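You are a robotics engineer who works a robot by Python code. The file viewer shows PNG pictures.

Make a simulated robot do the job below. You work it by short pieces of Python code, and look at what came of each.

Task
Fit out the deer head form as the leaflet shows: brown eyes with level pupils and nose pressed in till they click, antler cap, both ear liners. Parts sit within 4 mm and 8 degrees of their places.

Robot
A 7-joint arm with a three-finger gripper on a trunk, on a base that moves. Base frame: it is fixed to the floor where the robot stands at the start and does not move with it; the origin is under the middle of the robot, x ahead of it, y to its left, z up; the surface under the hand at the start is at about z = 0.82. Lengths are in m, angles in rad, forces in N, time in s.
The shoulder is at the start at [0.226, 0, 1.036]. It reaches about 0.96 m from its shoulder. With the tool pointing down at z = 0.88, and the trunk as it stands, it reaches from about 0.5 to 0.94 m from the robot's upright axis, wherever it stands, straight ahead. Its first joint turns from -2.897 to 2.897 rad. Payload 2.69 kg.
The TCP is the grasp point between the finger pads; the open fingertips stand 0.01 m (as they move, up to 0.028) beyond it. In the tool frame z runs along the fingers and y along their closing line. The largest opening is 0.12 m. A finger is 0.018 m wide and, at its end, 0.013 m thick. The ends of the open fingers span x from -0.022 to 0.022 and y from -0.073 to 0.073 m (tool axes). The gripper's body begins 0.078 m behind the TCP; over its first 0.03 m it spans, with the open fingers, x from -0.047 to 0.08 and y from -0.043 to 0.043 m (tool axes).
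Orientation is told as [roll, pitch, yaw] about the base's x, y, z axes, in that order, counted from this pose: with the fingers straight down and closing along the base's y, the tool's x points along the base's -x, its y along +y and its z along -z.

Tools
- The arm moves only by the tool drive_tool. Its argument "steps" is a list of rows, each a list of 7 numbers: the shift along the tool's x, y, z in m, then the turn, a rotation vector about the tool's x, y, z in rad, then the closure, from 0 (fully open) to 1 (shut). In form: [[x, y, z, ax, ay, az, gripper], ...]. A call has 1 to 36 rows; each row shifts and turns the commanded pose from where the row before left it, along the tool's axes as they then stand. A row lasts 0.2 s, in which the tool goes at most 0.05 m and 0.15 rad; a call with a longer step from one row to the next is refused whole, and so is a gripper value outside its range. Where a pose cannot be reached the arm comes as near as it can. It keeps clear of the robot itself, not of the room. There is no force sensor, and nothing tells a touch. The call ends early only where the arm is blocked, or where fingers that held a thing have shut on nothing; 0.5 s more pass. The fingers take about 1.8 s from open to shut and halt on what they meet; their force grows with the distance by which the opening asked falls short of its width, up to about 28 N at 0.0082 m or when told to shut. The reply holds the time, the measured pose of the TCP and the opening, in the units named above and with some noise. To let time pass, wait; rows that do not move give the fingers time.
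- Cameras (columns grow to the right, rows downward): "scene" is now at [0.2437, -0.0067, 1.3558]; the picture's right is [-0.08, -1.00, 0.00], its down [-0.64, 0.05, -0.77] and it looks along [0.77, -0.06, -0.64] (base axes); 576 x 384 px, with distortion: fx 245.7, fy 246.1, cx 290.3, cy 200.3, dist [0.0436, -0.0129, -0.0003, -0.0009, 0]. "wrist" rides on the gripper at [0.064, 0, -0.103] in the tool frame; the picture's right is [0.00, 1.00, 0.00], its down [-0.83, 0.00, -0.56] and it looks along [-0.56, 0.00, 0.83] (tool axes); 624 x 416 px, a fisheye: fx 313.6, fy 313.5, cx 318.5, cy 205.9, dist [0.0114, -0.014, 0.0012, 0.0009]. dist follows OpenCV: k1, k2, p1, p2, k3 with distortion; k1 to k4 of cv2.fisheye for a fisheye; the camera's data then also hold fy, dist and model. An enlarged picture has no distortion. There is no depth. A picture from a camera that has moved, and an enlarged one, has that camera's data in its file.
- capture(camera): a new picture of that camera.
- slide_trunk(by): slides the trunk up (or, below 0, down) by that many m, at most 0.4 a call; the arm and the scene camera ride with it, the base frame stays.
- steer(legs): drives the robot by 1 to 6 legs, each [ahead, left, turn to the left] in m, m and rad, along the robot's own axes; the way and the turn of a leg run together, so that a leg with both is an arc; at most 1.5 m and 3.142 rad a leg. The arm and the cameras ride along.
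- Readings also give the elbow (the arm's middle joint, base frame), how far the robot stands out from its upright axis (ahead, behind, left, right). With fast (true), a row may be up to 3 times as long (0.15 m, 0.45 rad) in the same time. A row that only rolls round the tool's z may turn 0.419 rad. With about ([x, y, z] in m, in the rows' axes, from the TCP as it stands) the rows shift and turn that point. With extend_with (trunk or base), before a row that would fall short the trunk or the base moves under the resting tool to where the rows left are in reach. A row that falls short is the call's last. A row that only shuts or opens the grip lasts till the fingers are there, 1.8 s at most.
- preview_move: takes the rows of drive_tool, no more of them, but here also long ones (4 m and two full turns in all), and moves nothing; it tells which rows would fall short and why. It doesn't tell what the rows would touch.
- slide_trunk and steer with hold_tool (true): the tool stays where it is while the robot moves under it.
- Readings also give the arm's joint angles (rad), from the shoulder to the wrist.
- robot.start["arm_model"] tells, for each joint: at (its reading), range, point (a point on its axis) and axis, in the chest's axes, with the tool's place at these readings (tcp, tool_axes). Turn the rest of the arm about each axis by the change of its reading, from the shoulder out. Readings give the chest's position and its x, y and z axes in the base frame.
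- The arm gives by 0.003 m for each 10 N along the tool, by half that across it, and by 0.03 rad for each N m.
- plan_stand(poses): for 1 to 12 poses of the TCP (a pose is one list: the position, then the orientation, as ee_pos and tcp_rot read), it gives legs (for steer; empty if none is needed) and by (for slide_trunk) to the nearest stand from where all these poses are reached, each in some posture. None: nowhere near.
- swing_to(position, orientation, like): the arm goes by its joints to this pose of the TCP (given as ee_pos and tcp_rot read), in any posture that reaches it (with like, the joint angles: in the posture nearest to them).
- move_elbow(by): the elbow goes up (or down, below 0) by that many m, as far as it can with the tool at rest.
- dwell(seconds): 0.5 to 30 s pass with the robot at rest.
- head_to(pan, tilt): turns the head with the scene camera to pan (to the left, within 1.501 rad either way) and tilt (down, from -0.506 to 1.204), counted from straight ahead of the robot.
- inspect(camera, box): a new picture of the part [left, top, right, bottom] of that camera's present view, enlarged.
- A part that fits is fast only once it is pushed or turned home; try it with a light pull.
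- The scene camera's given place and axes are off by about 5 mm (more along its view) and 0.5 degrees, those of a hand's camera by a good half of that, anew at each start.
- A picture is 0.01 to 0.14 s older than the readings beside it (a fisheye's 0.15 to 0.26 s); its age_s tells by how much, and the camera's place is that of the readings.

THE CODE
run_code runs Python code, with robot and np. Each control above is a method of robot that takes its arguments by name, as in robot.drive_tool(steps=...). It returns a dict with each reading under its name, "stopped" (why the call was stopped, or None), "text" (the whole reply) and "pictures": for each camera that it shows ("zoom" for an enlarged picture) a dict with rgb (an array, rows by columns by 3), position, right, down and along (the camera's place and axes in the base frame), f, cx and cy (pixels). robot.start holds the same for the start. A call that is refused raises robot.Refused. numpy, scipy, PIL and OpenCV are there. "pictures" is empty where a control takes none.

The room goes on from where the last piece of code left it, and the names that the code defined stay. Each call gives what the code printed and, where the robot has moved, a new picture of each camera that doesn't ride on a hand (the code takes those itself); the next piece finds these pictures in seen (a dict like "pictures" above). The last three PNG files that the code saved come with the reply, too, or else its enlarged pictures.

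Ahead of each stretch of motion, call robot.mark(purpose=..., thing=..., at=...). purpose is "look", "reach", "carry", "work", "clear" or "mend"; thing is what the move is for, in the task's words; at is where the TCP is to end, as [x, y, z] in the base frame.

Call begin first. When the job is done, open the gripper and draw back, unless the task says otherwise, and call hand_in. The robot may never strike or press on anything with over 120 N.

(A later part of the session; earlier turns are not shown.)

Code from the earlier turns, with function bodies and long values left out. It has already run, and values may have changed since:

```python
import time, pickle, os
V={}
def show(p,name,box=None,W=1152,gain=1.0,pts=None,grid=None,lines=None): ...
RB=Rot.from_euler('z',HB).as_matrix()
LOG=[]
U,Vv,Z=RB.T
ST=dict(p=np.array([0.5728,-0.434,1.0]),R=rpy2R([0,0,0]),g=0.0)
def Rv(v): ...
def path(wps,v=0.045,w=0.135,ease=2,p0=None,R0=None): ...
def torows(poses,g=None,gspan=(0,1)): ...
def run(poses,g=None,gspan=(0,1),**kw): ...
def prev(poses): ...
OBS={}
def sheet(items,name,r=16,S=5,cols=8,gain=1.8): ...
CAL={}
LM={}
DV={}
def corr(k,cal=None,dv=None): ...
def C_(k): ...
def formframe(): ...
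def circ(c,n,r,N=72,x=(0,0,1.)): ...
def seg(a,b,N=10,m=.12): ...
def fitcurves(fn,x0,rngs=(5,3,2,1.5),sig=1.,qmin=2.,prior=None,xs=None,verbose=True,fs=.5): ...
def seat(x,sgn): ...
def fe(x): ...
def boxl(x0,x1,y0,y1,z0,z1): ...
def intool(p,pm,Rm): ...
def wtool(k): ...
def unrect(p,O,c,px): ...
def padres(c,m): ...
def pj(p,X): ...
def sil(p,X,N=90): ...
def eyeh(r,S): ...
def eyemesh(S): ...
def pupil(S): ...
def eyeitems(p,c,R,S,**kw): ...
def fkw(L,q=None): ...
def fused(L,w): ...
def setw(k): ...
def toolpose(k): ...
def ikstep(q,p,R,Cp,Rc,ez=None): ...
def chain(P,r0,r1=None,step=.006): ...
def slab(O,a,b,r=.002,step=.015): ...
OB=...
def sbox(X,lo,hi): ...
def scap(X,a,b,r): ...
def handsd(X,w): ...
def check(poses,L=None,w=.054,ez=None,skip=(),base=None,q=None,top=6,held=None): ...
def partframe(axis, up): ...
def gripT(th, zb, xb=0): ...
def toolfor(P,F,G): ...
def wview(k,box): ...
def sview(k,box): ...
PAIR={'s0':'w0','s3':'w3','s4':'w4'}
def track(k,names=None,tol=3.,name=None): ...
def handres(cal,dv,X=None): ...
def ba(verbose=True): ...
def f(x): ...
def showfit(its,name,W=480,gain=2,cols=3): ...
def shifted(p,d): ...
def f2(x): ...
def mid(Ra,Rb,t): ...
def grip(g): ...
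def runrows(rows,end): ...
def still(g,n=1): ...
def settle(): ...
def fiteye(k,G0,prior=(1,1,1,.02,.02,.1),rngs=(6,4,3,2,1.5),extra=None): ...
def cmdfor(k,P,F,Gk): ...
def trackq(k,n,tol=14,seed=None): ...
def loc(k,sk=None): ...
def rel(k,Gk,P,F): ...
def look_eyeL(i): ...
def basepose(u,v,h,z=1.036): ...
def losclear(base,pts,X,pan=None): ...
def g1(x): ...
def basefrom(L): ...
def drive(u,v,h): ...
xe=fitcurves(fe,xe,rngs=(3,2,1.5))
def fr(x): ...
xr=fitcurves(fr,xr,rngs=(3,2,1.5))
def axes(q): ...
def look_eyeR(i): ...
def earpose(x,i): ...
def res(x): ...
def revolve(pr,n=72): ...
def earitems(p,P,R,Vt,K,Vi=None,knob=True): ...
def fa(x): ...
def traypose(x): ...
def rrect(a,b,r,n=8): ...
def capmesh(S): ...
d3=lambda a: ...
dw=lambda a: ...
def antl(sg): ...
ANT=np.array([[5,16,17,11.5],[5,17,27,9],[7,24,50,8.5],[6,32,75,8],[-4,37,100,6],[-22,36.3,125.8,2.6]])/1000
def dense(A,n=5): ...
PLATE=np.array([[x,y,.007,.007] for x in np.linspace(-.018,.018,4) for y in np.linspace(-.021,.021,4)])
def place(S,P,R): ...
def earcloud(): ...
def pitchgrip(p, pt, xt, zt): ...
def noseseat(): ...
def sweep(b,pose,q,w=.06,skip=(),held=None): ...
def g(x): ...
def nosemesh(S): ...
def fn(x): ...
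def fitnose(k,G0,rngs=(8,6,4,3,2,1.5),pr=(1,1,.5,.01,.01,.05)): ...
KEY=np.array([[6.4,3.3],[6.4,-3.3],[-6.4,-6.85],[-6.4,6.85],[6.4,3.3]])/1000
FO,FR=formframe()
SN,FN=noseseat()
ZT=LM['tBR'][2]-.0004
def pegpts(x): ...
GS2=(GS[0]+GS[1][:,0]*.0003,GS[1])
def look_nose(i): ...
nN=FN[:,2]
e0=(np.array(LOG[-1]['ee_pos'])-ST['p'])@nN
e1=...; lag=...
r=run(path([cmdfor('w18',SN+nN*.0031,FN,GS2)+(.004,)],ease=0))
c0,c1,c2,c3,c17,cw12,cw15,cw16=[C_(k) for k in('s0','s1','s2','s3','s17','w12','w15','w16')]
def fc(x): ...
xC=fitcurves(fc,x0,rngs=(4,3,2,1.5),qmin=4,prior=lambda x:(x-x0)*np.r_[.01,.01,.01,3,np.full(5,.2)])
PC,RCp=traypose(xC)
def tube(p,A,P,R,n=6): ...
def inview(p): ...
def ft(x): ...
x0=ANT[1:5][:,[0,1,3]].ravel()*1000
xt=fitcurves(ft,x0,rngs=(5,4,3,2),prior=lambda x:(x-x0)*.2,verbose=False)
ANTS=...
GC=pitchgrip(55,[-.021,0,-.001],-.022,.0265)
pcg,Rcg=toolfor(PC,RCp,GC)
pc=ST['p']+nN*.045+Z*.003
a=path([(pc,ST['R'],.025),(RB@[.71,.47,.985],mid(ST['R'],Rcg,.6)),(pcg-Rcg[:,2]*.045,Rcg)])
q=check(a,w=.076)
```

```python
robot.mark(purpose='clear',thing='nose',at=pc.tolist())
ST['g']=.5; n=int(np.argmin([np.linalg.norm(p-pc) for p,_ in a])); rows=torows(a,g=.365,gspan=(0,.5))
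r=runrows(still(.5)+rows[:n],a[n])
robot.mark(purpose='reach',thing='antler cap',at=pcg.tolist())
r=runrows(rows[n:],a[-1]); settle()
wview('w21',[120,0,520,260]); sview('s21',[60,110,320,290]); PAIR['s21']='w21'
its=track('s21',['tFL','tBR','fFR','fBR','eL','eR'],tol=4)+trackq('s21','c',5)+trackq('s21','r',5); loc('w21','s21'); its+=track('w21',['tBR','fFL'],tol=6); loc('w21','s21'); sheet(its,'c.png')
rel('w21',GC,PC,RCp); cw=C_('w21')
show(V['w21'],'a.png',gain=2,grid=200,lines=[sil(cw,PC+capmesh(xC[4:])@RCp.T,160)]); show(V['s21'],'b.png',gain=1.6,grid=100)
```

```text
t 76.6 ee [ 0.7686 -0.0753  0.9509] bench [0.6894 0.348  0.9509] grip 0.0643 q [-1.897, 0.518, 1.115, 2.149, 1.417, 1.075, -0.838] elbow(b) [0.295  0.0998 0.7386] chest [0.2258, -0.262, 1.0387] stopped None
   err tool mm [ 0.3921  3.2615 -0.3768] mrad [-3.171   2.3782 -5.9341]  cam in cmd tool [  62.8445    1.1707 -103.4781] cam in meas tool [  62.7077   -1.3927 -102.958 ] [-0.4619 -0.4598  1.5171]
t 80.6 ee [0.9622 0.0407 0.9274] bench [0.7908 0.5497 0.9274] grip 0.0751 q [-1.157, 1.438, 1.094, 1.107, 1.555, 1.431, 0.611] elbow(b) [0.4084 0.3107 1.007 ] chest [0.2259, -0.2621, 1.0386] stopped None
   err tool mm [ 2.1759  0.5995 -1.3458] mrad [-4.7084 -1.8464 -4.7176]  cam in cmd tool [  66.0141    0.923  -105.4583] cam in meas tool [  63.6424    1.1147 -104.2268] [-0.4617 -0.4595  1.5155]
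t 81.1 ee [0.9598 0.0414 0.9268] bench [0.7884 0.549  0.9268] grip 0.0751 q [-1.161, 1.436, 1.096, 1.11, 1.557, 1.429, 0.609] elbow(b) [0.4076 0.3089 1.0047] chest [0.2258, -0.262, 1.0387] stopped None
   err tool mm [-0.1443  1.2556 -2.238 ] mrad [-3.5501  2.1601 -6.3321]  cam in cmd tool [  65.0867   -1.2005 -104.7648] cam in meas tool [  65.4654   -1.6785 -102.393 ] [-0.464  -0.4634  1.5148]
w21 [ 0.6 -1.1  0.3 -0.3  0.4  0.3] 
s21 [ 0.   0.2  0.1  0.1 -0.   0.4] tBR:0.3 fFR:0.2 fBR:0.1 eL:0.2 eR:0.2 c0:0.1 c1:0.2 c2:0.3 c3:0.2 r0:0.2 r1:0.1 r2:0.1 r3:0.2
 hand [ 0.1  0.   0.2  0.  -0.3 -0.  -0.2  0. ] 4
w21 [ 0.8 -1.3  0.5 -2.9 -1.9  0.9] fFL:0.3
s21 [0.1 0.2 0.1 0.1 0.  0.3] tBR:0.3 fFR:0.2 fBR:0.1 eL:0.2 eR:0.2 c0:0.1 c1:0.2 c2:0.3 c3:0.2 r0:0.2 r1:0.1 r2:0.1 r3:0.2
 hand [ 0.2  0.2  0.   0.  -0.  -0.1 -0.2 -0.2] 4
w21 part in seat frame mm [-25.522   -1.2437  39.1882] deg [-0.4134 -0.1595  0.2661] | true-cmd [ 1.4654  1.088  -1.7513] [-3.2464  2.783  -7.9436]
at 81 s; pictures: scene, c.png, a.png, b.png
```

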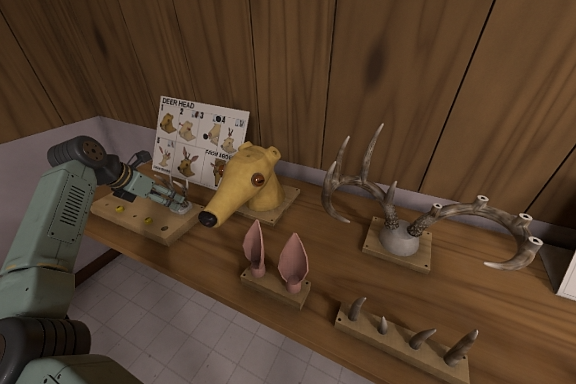

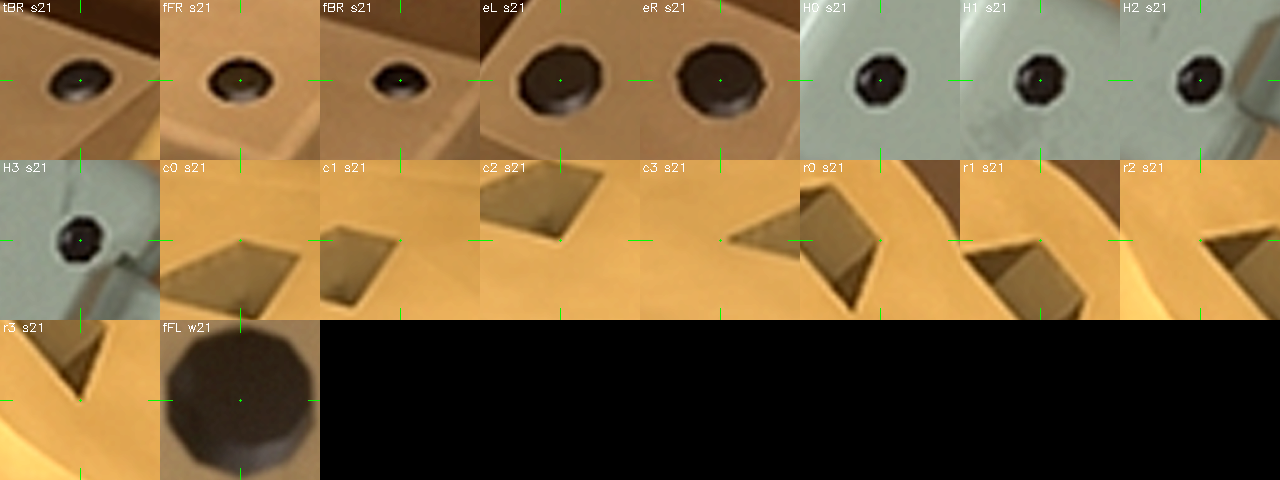

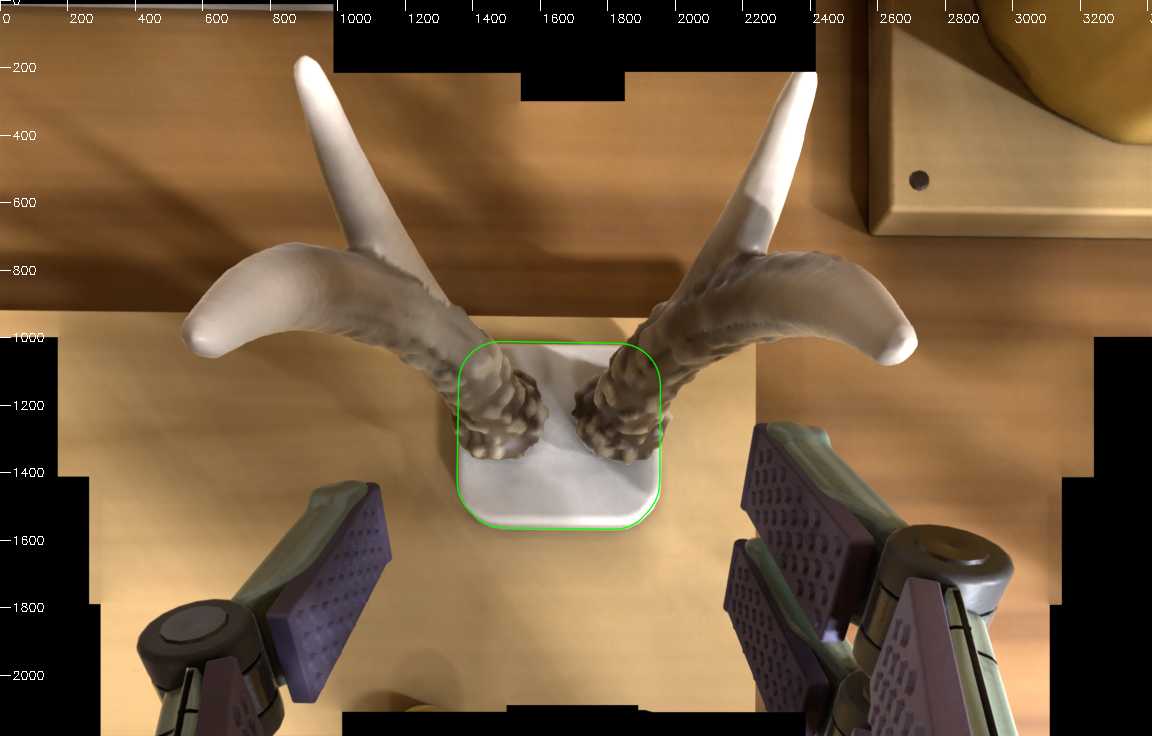

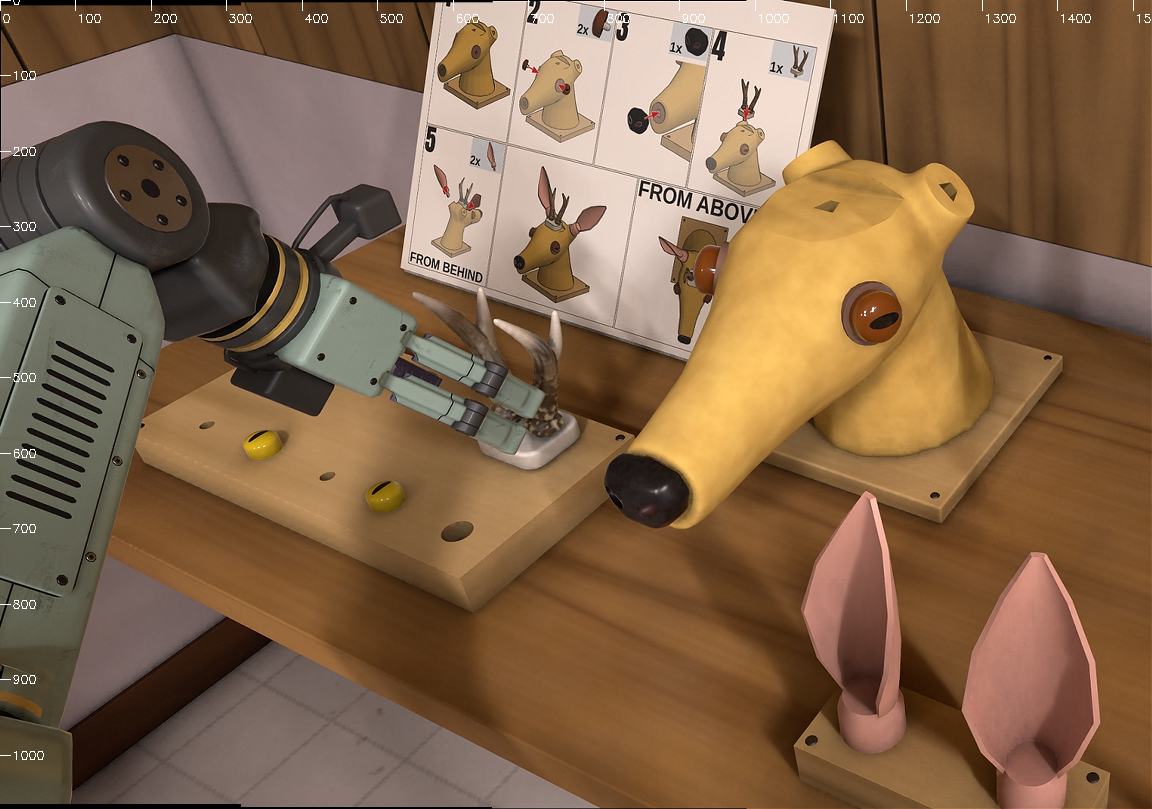

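```python
gp=cmdfor('w21',PC,RCp,GC); pp=path([gp+(.015,)])
r=runrows(torows(pp,g=0.42,gspan=(.5,1))+still(1.0,2),pp[-1])
wview('w22',[30,0,610,260]); sview('s22',[60,110,320,290]); PAIR['s22']='w22'; DV['w22']=DV['w21'].copy()
its=track('s22',['tFL','tBR','fFR','fBR','eL','eR'],tol=4)+trackq('s22','c',5)+trackq('s22','r',5); loc('w22','s22'); its+=track('w22',['tBR','fFL','fFR'],tol=5); loc('w22','s22'); sheet(its,'c.png')
rel('w22',GC,PC,RCp); cw=C_('w22')
TIPS=np.array([[-22,36.3,125.8],[-22,-36.3,125.8],[23,33.8,105.7],[23,-33.8,105.7]])/1000
show(V['w22'],'a.png',gain=2,grid=200,lines=[sil(cw,PC+capmesh(xC[4:])@RCp.T,160)],pts=pj(cw,PC+TIPS@RCp.T),W=1400); c=C_('s22'); P=pj(c,PC); show(c,'b.png',box=[P[0]-200,P[1]-240,P[0]+130,P[1]+80],W=900,gain=1.8,lines=[sil(c,PC+capmesh(xC[4:])@RCp.T,160)],pts=pj(c,PC+TIPS@RCp.T))
```

```text
t 83.5 ee [0.9838 0.0295 0.8869] bench [0.815  0.5518 0.8869] grip 0.058 q [-1.107, 1.398, 1.129, 1.058, 1.585, 1.37, 0.642] elbow(b) [0.4282 0.3065 0.9891] chest [0.2258, -0.262, 1.0387] stopped None
   err tool mm [ 0.2891 -0.0437 -1.0015] mrad [-7.8316 -1.0583 -2.8033]  cam in cmd tool [  65.6279    0.709  -103.8115] cam in meas tool [  65.2265    1.7411 -102.8693] [-0.4628 -0.4592  1.516 ]
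w22 [ 0.3 -0.8  0.   0.1  0.4  0.2] 
s22 [ 0.   0.1  0.1  0.1 -0.   0.4] tBR:0.3 fFR:0.1 fBR:0.1 eL:0.2 eR:0.2 c0:0.2 c1:0.1 c2:0.3 c3:0.2 r0:0.2 r1:0.2 r2:0.2 r3:0.2
 hand [ 0.2  0.   0.1  0.1 -0.2 -0.1 -0.1 -0. ] 4
w22 [ 0.9 -0.8 -0.2 -1.3 -0.2 -2.4] fFL:0.8 fFR:0.7
s22 [0.  0.1 0.2 0.2 0.  0.4] tBR:0.3 fFR:0.2 fBR:0.1 eL:0.1 eR:0.3 c0:0.2 c1:0.2 c2:0.3 c3:0.2 r0:0.2 r1:0.2 r2:0.2 r3:0.2
 hand [ 0.1 -0.  -0.   0.2 -0.2 -0.2 -0.1 -0.1] 4
w22 part in seat frame mm [ 0.5378  0.3553 -1.2914] deg [-0.1282  0.1619 -0.5463] | true-cmd [ 1.2755  0.474  -0.3771] [-10.5499  -0.0039  -1.402 ]
at 84 s; pictures: scene, c.png, a.png, b.png
```

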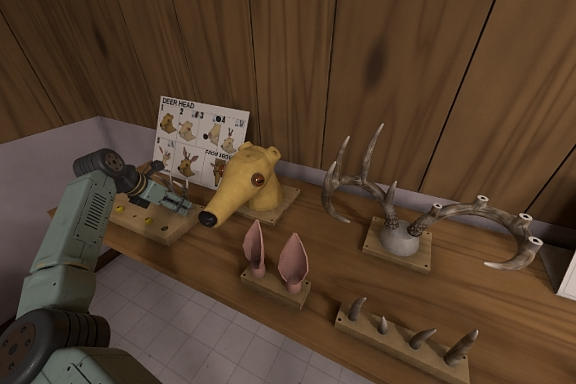

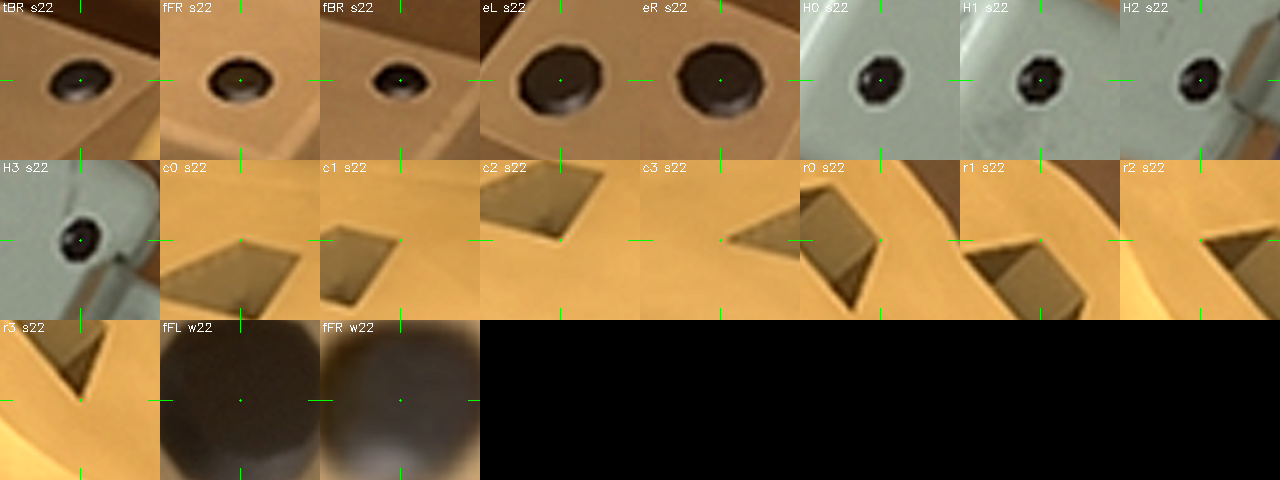

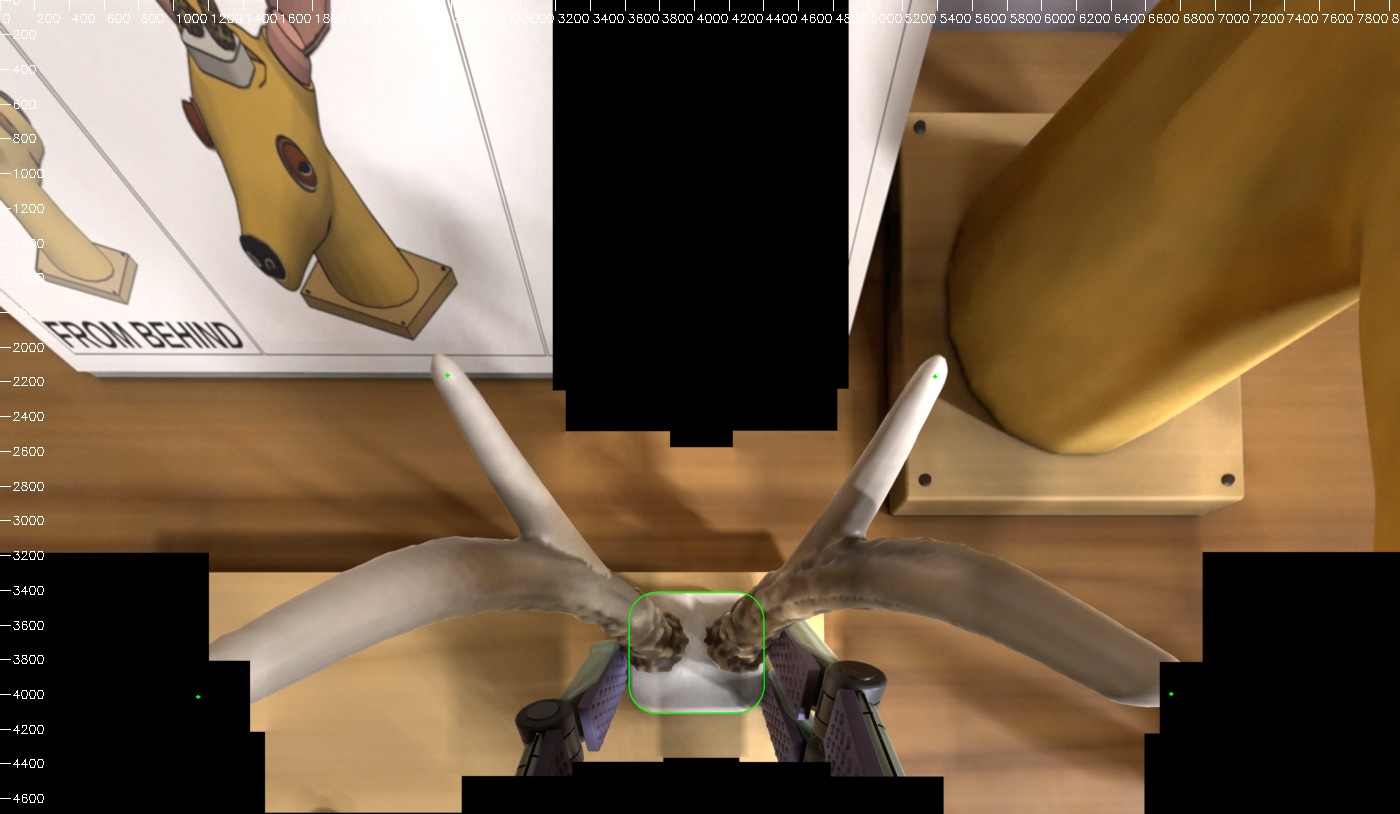

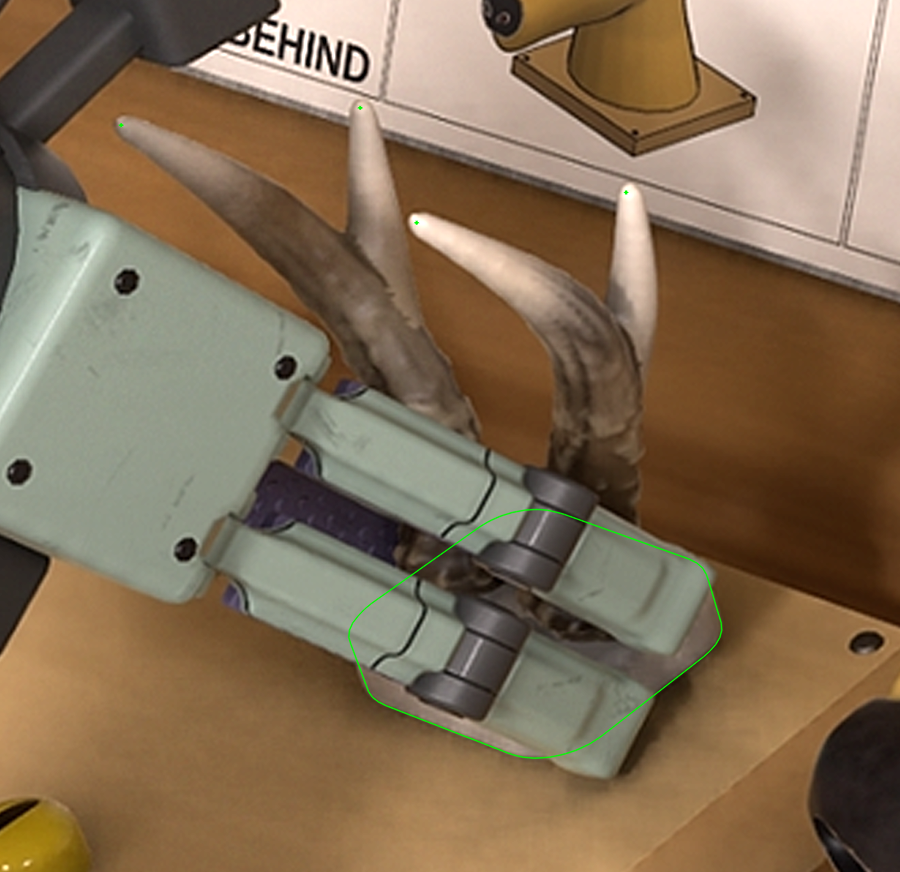

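```python
tp,tR=toolpose('w22'); GC2=(tR.T@(PC-tp),tR.T@RCp); SCp=np.mean([LM['c%d'%i] for i in range(4)],0); hC=xC[3]/1000
pci,Rci=toolfor(SCp+Z*hC,FR,GC2); HC=place(np.vstack([ANTS[::3],PLATE,[[0,0,-.014,.009]]]),*GC2)
robot.mark(purpose='carry',thing='antler cap',at=pci.tolist())
p_,R_=ST['p'],ST['R']
a=path([(p_+Z*.025,R_,.012),(p_+Z*.15+U*.01-Vv*.015,R_),(pci+Z*.06+Vv*.08-U*.045,Rci),(pci+Z*.045,Rci,.03)]); check(a,w=.058,skip=['cap','tray','bench'],held=HC); assert min(v[0] for v in check.best.values())>.005
r=run(a); settle()
wview('w23',[90,0,550,270]); sview('s23',[100,50,320,290]); PAIR['s23']='w23'; DV['w23']=DV['w22'].copy()
its=track('s23',['tBR','fFR','fBR','eL','eR'],tol=4)+trackq('s23','c',5)+trackq('s23','r',5); loc('w23','s23'); sheet(its,'c.png')
rel('w23',GC2,SCp+Z*hC,FR); cw=C_('w23'); wt_=wtool('w23')
show(V['w23'],'a.png',gain=1.7,grid=200,lines=[sil(wt_,GC2[0]+capmesh(xC[4:])@GC2[1].T,160)]+[pj(cw,[LM[n+str(j%4)] for j in range(5)]) for n in 'lr'],pts=pj(wt_,GC2[0]+TIPS@GC2[1].T),W=1400); show(V['s23'],'b.png',gain=1.6,grid=100)
```

```text
ik err 0.0000 lim 0.40 q [-0.9   1.74  1.04  1.29  1.5   1.52  0.06] elbow [0.499 0.294 1.117] wrist [0.801 0.353 1.307]
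   form/held 19@15, form/fingers 47@15, form/thumb 52@15, eyes/held 62@11, eyes/fingers 73@15, eyes/thumb 83@15
t 86.9 ee [ 0.979  -0.2026  1.1177] bench [0.9353 0.3532 1.1177] grip 0.058 q [-0.895, 1.752, 1.045, 1.276, 1.485, 1.517, 0.061] elbow(b) [0.5023 0.2908 1.12  ] chest [0.2253, -0.262, 1.0373] stopped None
   err tool mm [ 1.866   0.2878 -3.5218] mrad [-3.3343  0.0009 -7.074 ]  cam in cmd tool [  65.2031   -0.2837 -106.3762] cam in meas tool [  63.3383    0.2195 -102.855 ] [-0.4615 -0.4613  1.5177]
t 87.4 ee [ 0.9791 -0.2026  1.1178] bench [0.9354 0.3533 1.1178] grip 0.058 q [-0.895, 1.752, 1.045, 1.274, 1.485, 1.517, 0.061] elbow(b) [0.5023 0.2908 1.12  ] chest [0.2252, -0.262, 1.0374] stopped None
   err tool mm [ 1.9929  0.2351 -3.5555] mrad [-5.3343  0.0079 -7.074 ]  cam in cmd tool [  65.2432   -0.5061 -106.4707] cam in meas tool [  63.2529    0.2552 -102.916 ] [-0.4605 -0.4618  1.5175]
w23 [-0.1 -0.7 -0.3  0.   0.4  0.7] 
s23 [ 0.1  0.1 -0.   0.1 -0.1  0.3] tBR:0.4 fFR:0.2 fBR:0.2 eL:0.2 eR:0.2 c0:0.2 c1:0.2 c2:0.1 c3:0.2 r0:0.1 r1:0.1 r2:0.1 r3:0.2
 hand [-0.1  0.2  0.2  0.1 -0.3 -0.1  0.  -0.2] 4
w23 part in seat frame mm [-0.1324 -0.7932 48.1263] deg [-0.3731  0.0211  0.1562] | true-cmd [ 1.6907  0.6403 -2.633 ] [-3.7895 -0.3005 -5.9608]
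at 87 s; pictures: scene, c.png, a.png, b.png
```

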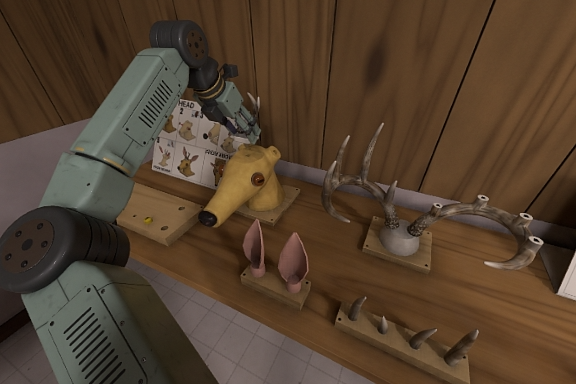

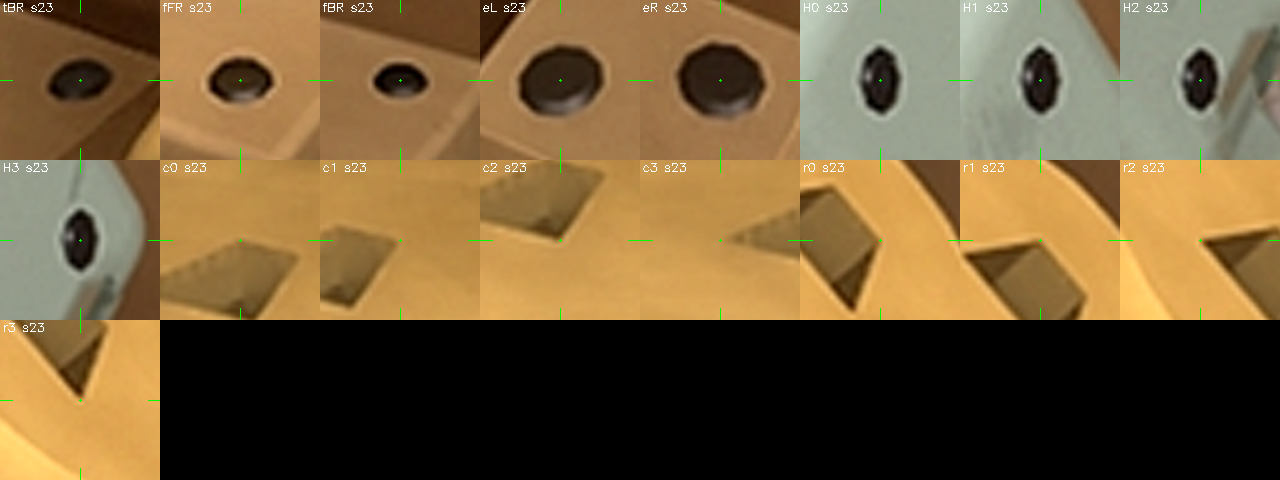

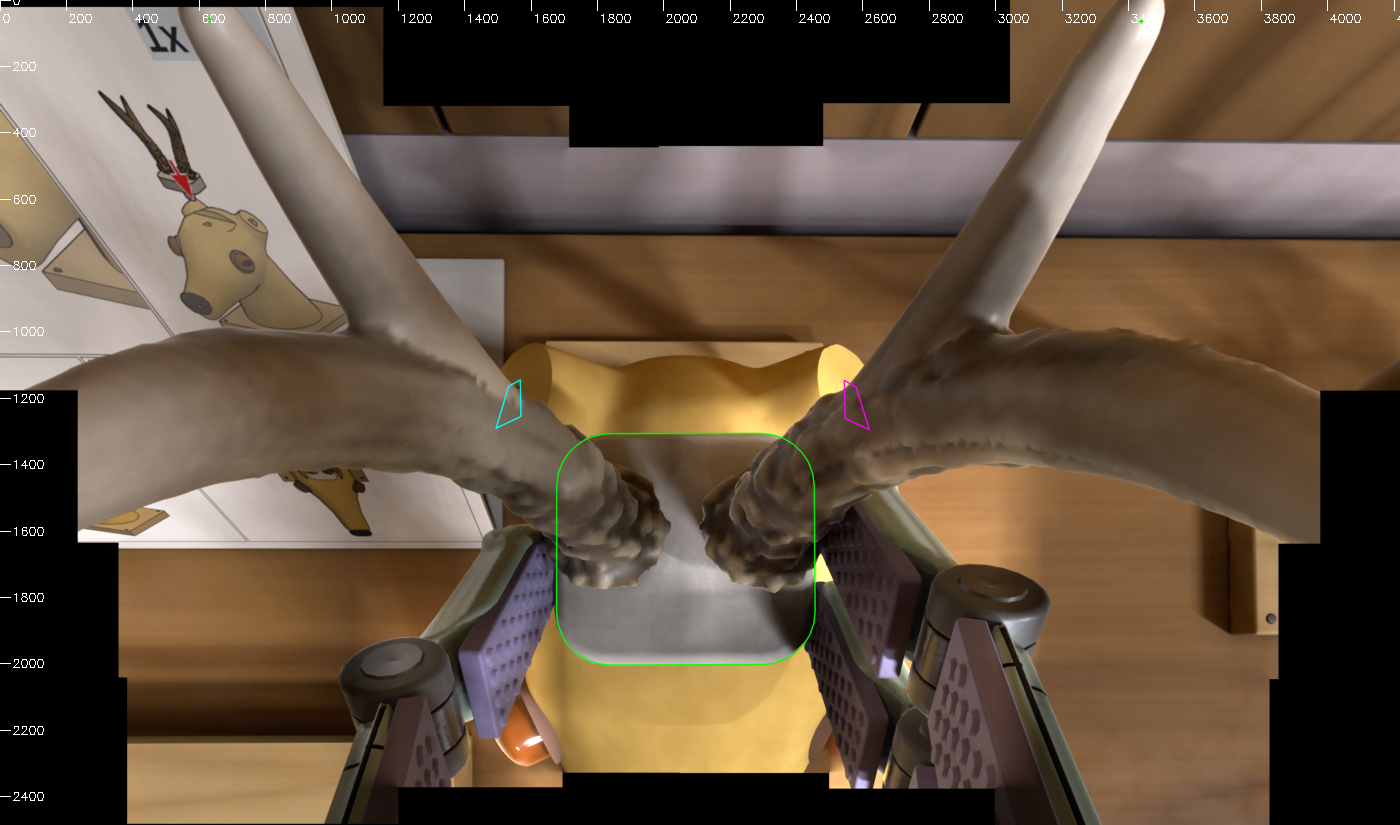

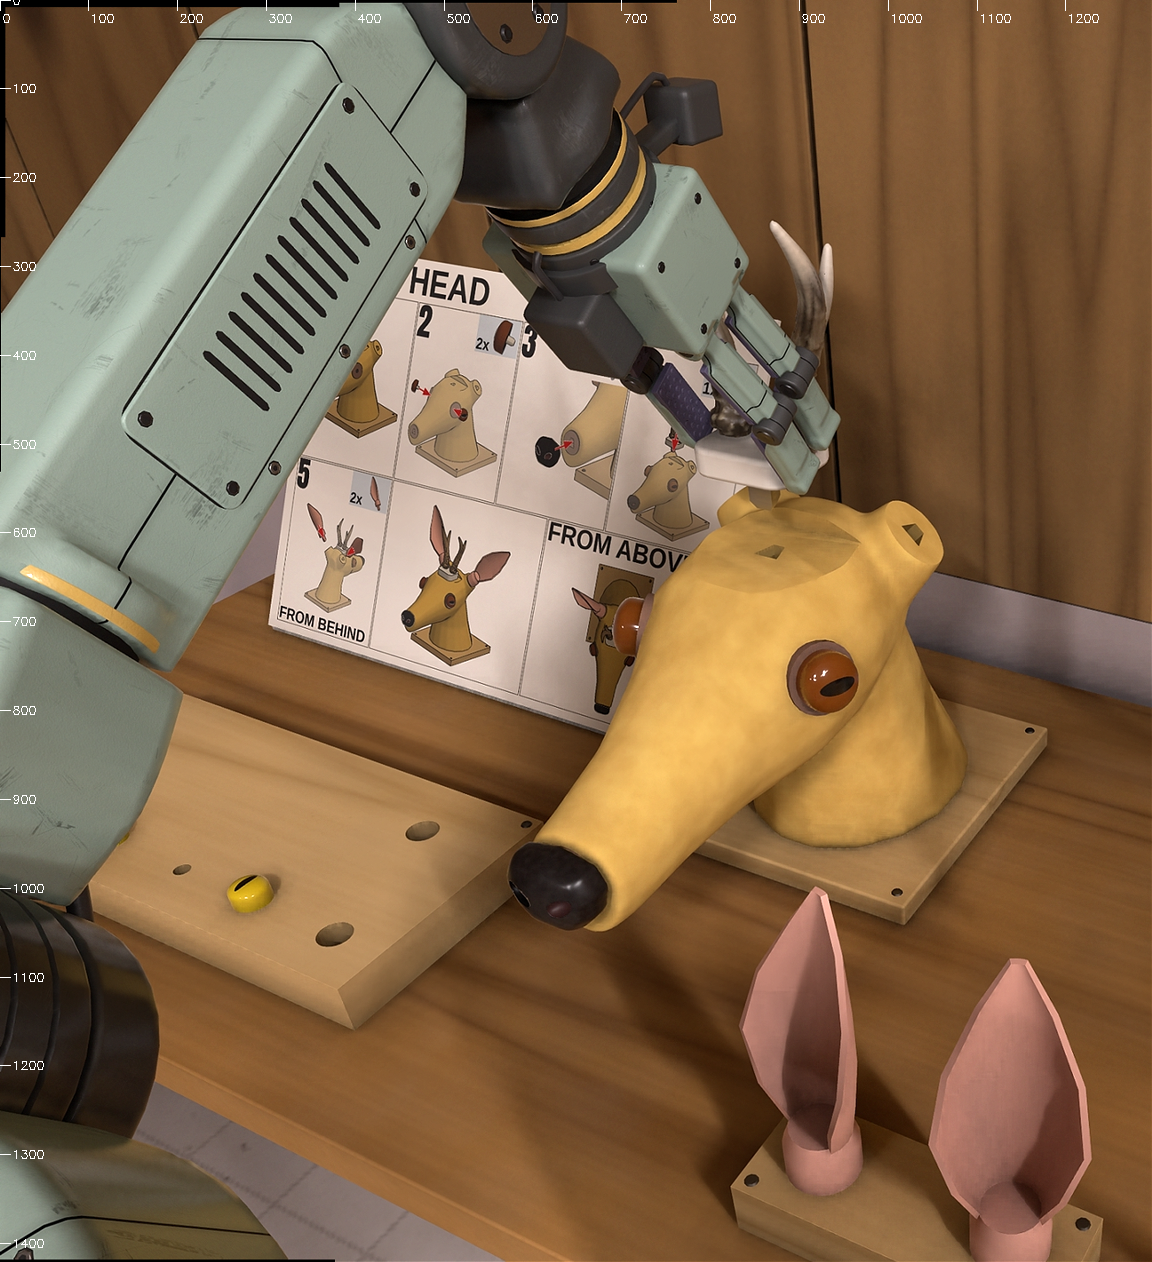

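```python
c23=C_('s23'); b_=RB.T@PC*1e3
hx=fitcurves(lambda x:[(c23,circ(RB@[x[0]/1000,x[1]/1000,ZT],Z,x[2]/1000,x=U))],[b_[0],b_[1],10],rngs=(6,4,2,1.5,1)); off=RCp.T@(RB@[hx[0]/1000,hx[1]/1000,ZT]-PC); print('tray hole',hx,'in cap',off*1e3)
c2,c3,c12,cw12,cw6=[C_(k) for k in('s2','s3','s12','w12','w6')]; FO,FR=formframe(); xr=fitcurves(fr,xr,rngs=(2,1.5)); print(xr); xe=fitcurves(fe,xe,rngs=(2,1.5))
def loc2(k,sk,curves,rngs=(5,3,2,1.5),wc=.5):
    ns=[n for (n,kk) in OBS if kk==k and n in LM]
    def cam(x):
        o,R=corr(k,CAL,{k:x}); q=dict(V[k]); q.update(position=o,right=R[:,0],down=R[:,1],along=R[:,2]); return q
    def pri(x):
        dv=dict(DV); dv[k]=x; out=[x/(np.array(V[k]['sig'])*1.8)]
        if ns: out.append((pj(cam(x),np.array([LM[n] for n in ns]))-[OBS[n,k] for n in ns]).ravel())
        if sk: out.append(handres(CAL,dv))
        return np.tile(np.concatenate(out)*.3,8)
    def g(x): c=cam(x); return curves(c)
    x=fitcurves(g,DV.get(k,np.zeros(6)),rngs=rngs,prior=pri,xs=np.full(6,1e-3),verbose=False); DV[k]=x; print(k,(x*1e3).round(1),'pts',(pj(cam(x),np.array([LM[n] for n in ns]))-[OBS[n,k] for n in ns]).round(1).tolist() if ns else '', 'hand',(handres(CAL,DV)*.4).round(1)[-8:] if sk else ''); return g(x)
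def arcs(c): return [(c,circ(*seat(xr,s),xr[5]/1000,x=-FR[:,0])[27:46]) for s in(1,-1)]
track('w23',['rFL'],tol=5); its=loc2('w23','s23',arcs); rel('w23',GC2,SCp+Z*hC,FR)
def fitcap(k,G0):
    p=wtool(k); cc=pj(p,G0[0])
    def g(x): return [(p,sil(p,G0[0]+G0[1]@[x[0],x[1],0]/1000+capmesh(xC[4:])@(G0[1]@Rv([0,0,x[2]])).T,160),dict(mask=lambda Q:(Q[:,1]>cc[1]+140)|(np.abs(Q[:,0]-cc[0])<230)))]
    x=fitcurves(g,np.zeros(3),rngs=(4,3,2,1.5)); print('cap shift',x); return x
fitcap('w22',GC2); fitcap('w23',GC2)
cw=C_('w23'); showfit(its,'a.png',W=1200,gain=1.7)
tp,tR=toolpose('w23'); Pn_,Rn_=tp+tR@GC2[0],tR@GC2[1]; P=pj(c23,SCp)
show(c23,'b.png',box=[P[0]-90,P[1]-130,P[0]+80,P[1]+30],W=1020,gain=1.5,lines=[pj(c23,[LM['c%d'%(j%4)] for j in range(5)]),sil(c23,Pn_+capmesh(xC[4:])@Rn_.T,160)],pts=pj(c23,Pn_+(off+np.r_[np.c_[KEY*.97,np.full(5,-.016)],np.c_[KEY*.65,np.full(5,-.02)]])@Rn_.T))
```

```text
n 73 mad px 0.07 sd [0.0086 0.0096 0.0061]
tray hole [833.5985 550.8873   9.8838] in cap [-0.1532 -0.0637 -1.9357]
n 419 mad px 0.29 sd [0.0282 0.0189 0.0153 0.0466 0.0355 0.013 ]
[  57.9117   55.9611 1032.6642   76.2387   45.686    21.3709]
n 211 mad px 0.3 sd [0.0858 0.0177 0.0543 0.084  0.0928 0.0328]
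w23 [ 1.8 -0.8 -1.  -1.7  2.1 -0.9] pts [[0.2, 0.3]] hand [-0.   0.1  0.1  0.3 -0.2 -0.4  0.  -0.2]
w23 part in seat frame mm [ 1.4705  0.0424 47.4646] deg [-0.5081  0.0483  0.0636] | true-cmd [ 2.6391 -0.3162 -1.1769] [-6.6498 -0.7555 -5.9824]
n 88 mad px 0.47 sd [0.0151 0.0314 0.0017]
cap shift [-0.0354  0.4127 -0.0021]
n 89 mad px 0.71 sd [0.0284 0.0441 0.0027]
cap shift [-0.0484  0.3885  0.0016]
at 87 s; pictures: a.png, b.png
```

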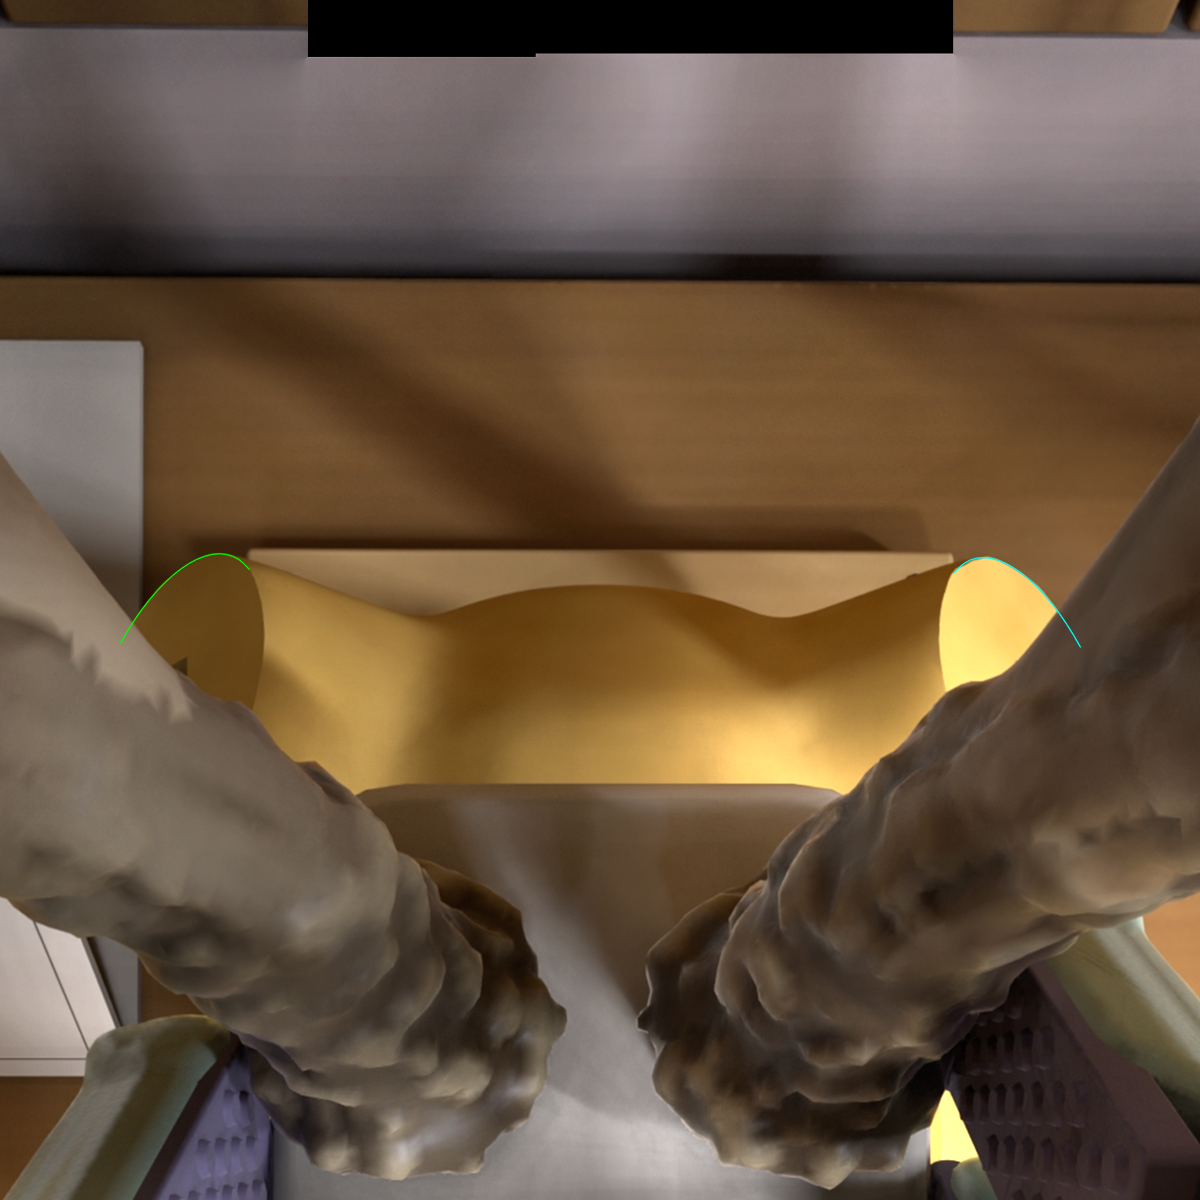

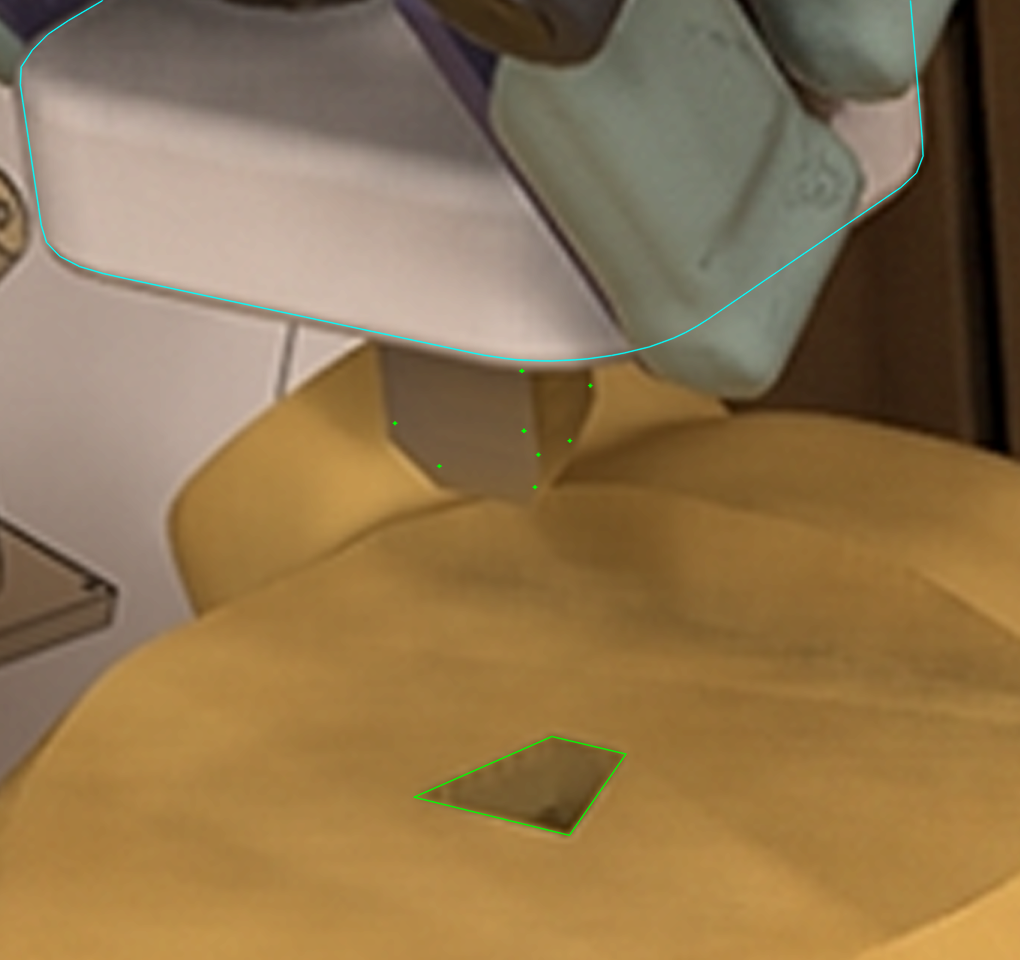

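```python
def arcs(c): return [(c,circ(*seat(xr,1),xr[5]/1000,x=-FR[:,0])[20:42]),(c,circ(*seat(xr,-1),xr[5]/1000,x=-FR[:,0])[31:53])]
X=circ(*seat(xr,1),xr[5]/1000,x=-FR[:,0]); 
if X[20][2]<X[52][2]:
    def arcs(c): return [(c,circ(*seat(xr,-1),xr[5]/1000,x=-FR[:,0])[20:42]),(c,circ(*seat(xr,1),xr[5]/1000,x=-FR[:,0])[31:53])]
its=loc2('w23','s23',arcs); GC3=(GC2[0]+GC2[1]@[-.00015,.00025,0],GC2[1]); SC0=SCp+Z*hC; rel('w23',GC3,SC0,FR)
r=run(path([cmdfor('w23',SC0+Z*.035,FR,GC3)+(.012,),cmdfor('w23',SC0+Z*.025,FR,GC3)+(.01,)],ease=1)); settle()
def look_cap(i):
    w,s='w%d'%i,'s%d'%i; wview(w,[200,40,560,260]); sview(s,[160,60,320,240]); PAIR[s]=w; DV[w]=DV['w23'].copy(); DV[s]=DV['s23'].copy()
    track(s,['tBR','fFR','fBR'],tol=4); trackq(s,'r',5); loc(w,s); track(w,['rFL'],tol=5); DV[w]=(DV[w]+DV['w23'])/2; its=loc2(w,s,arcs,rngs=(7,5,3,2,1.5)); rel(w,GC3,SC0,FR); fitcap(w,GC2)
    showfit(its,'a.png',W=900,gain=1.7); c=C_(s); tp,tR=toolpose(w); Pn_,Rn_=tp+tR@GC3[0],tR@GC3[1]; P=pj(c,SCp)
    show(c,'b.png',box=[P[0]-90,P[1]-130,P[0]+80,P[1]+40],W=850,gain=1.5,lines=[pj(c,[LM['c%d'%(j%4)] for j in range(5)]),sil(c,Pn_+capmesh(xC[4:])@Rn_.T,160)])
look_cap(24)
```

```text
w23 [ 1.8 -0.8 -1.  -1.7  1.9 -1.1] pts [[0.2, 0.1]] hand [-0.   0.1  0.1  0.3 -0.2 -0.4  0.  -0.2]
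w23 part in seat frame mm [ 1.2917  0.2435 47.4939] deg [-0.5017  0.038   0.0556] | true-cmd [ 2.6275 -0.266  -1.2193] [-6.6368 -0.5775 -5.8037]
t 88.5 ee [ 0.979  -0.202   1.0944] bench [0.935  0.3537 1.0944] grip 0.058 q [-0.923, 1.714, 1.065, 1.34, 1.508, 1.484, 0.047] elbow(b) [0.4911 0.2981 1.1047] chest [0.2252, -0.262, 1.0374] stopped None
   err tool mm [ 2.2206 -0.7714 -2.2962] mrad [ 0.3228  2.3596 -4.6821]  cam in cmd tool [  66.394    -1.013  -106.1563] cam in meas tool [  64.4188    0.0259 -103.7084] [-0.4623 -0.4582  1.5173]
t 89.0 ee [ 0.9791 -0.202   1.0947] bench [0.935  0.3538 1.0947] grip 0.058 q [-0.923, 1.714, 1.065, 1.34, 1.508, 1.484, 0.047] elbow(b) [0.4911 0.2981 1.1047] chest [0.2252, -0.262, 1.0374] stopped None
   err tool mm [ 2.4615 -0.8263 -2.4935] mrad [ 0.3228  2.3596 -4.6821]  cam in cmd tool [  66.692    -1.0686 -106.4357] cam in meas tool [  64.4762    0.0255 -103.7903] [-0.4624 -0.4581  1.5173]
w24 [-0.2 -0.3 -0.1  0.2  0.3  0.3] 
s24 [-0.1  0.1  0.1  0.1 -0.   0.3] tBR:0.2 fFR:0.3 fBR:0.1 r0:0.0 r1:0.0 r2:0.1 r3:0.2
 hand [ 0.   0.1  0.   0.2 -0.1 -0.2  0.1 -0.1] 4
w24 [ 1.  -0.3 -0.8 -1.1  3.2 -0.6] pts [[0.5, 0.1]] hand [ 0.  -0.1 -0.1  0.3 -0.1 -0.4 -0.   0. ]
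w24 part in seat frame mm [-0.2132  0.8706 24.8964] deg [ 0.1761 -0.0792  0.052 ] | true-cmd [ 2.3334 -1.0419 -1.2599] [-3.5829  0.7711 -4.7859]
n 88 mad px 0.52 sd [0.0173 0.0339 0.0019]
cap shift [-0.0467  0.3596 -0.0013]
at 89 s; pictures: scene, a.png, b.png
```

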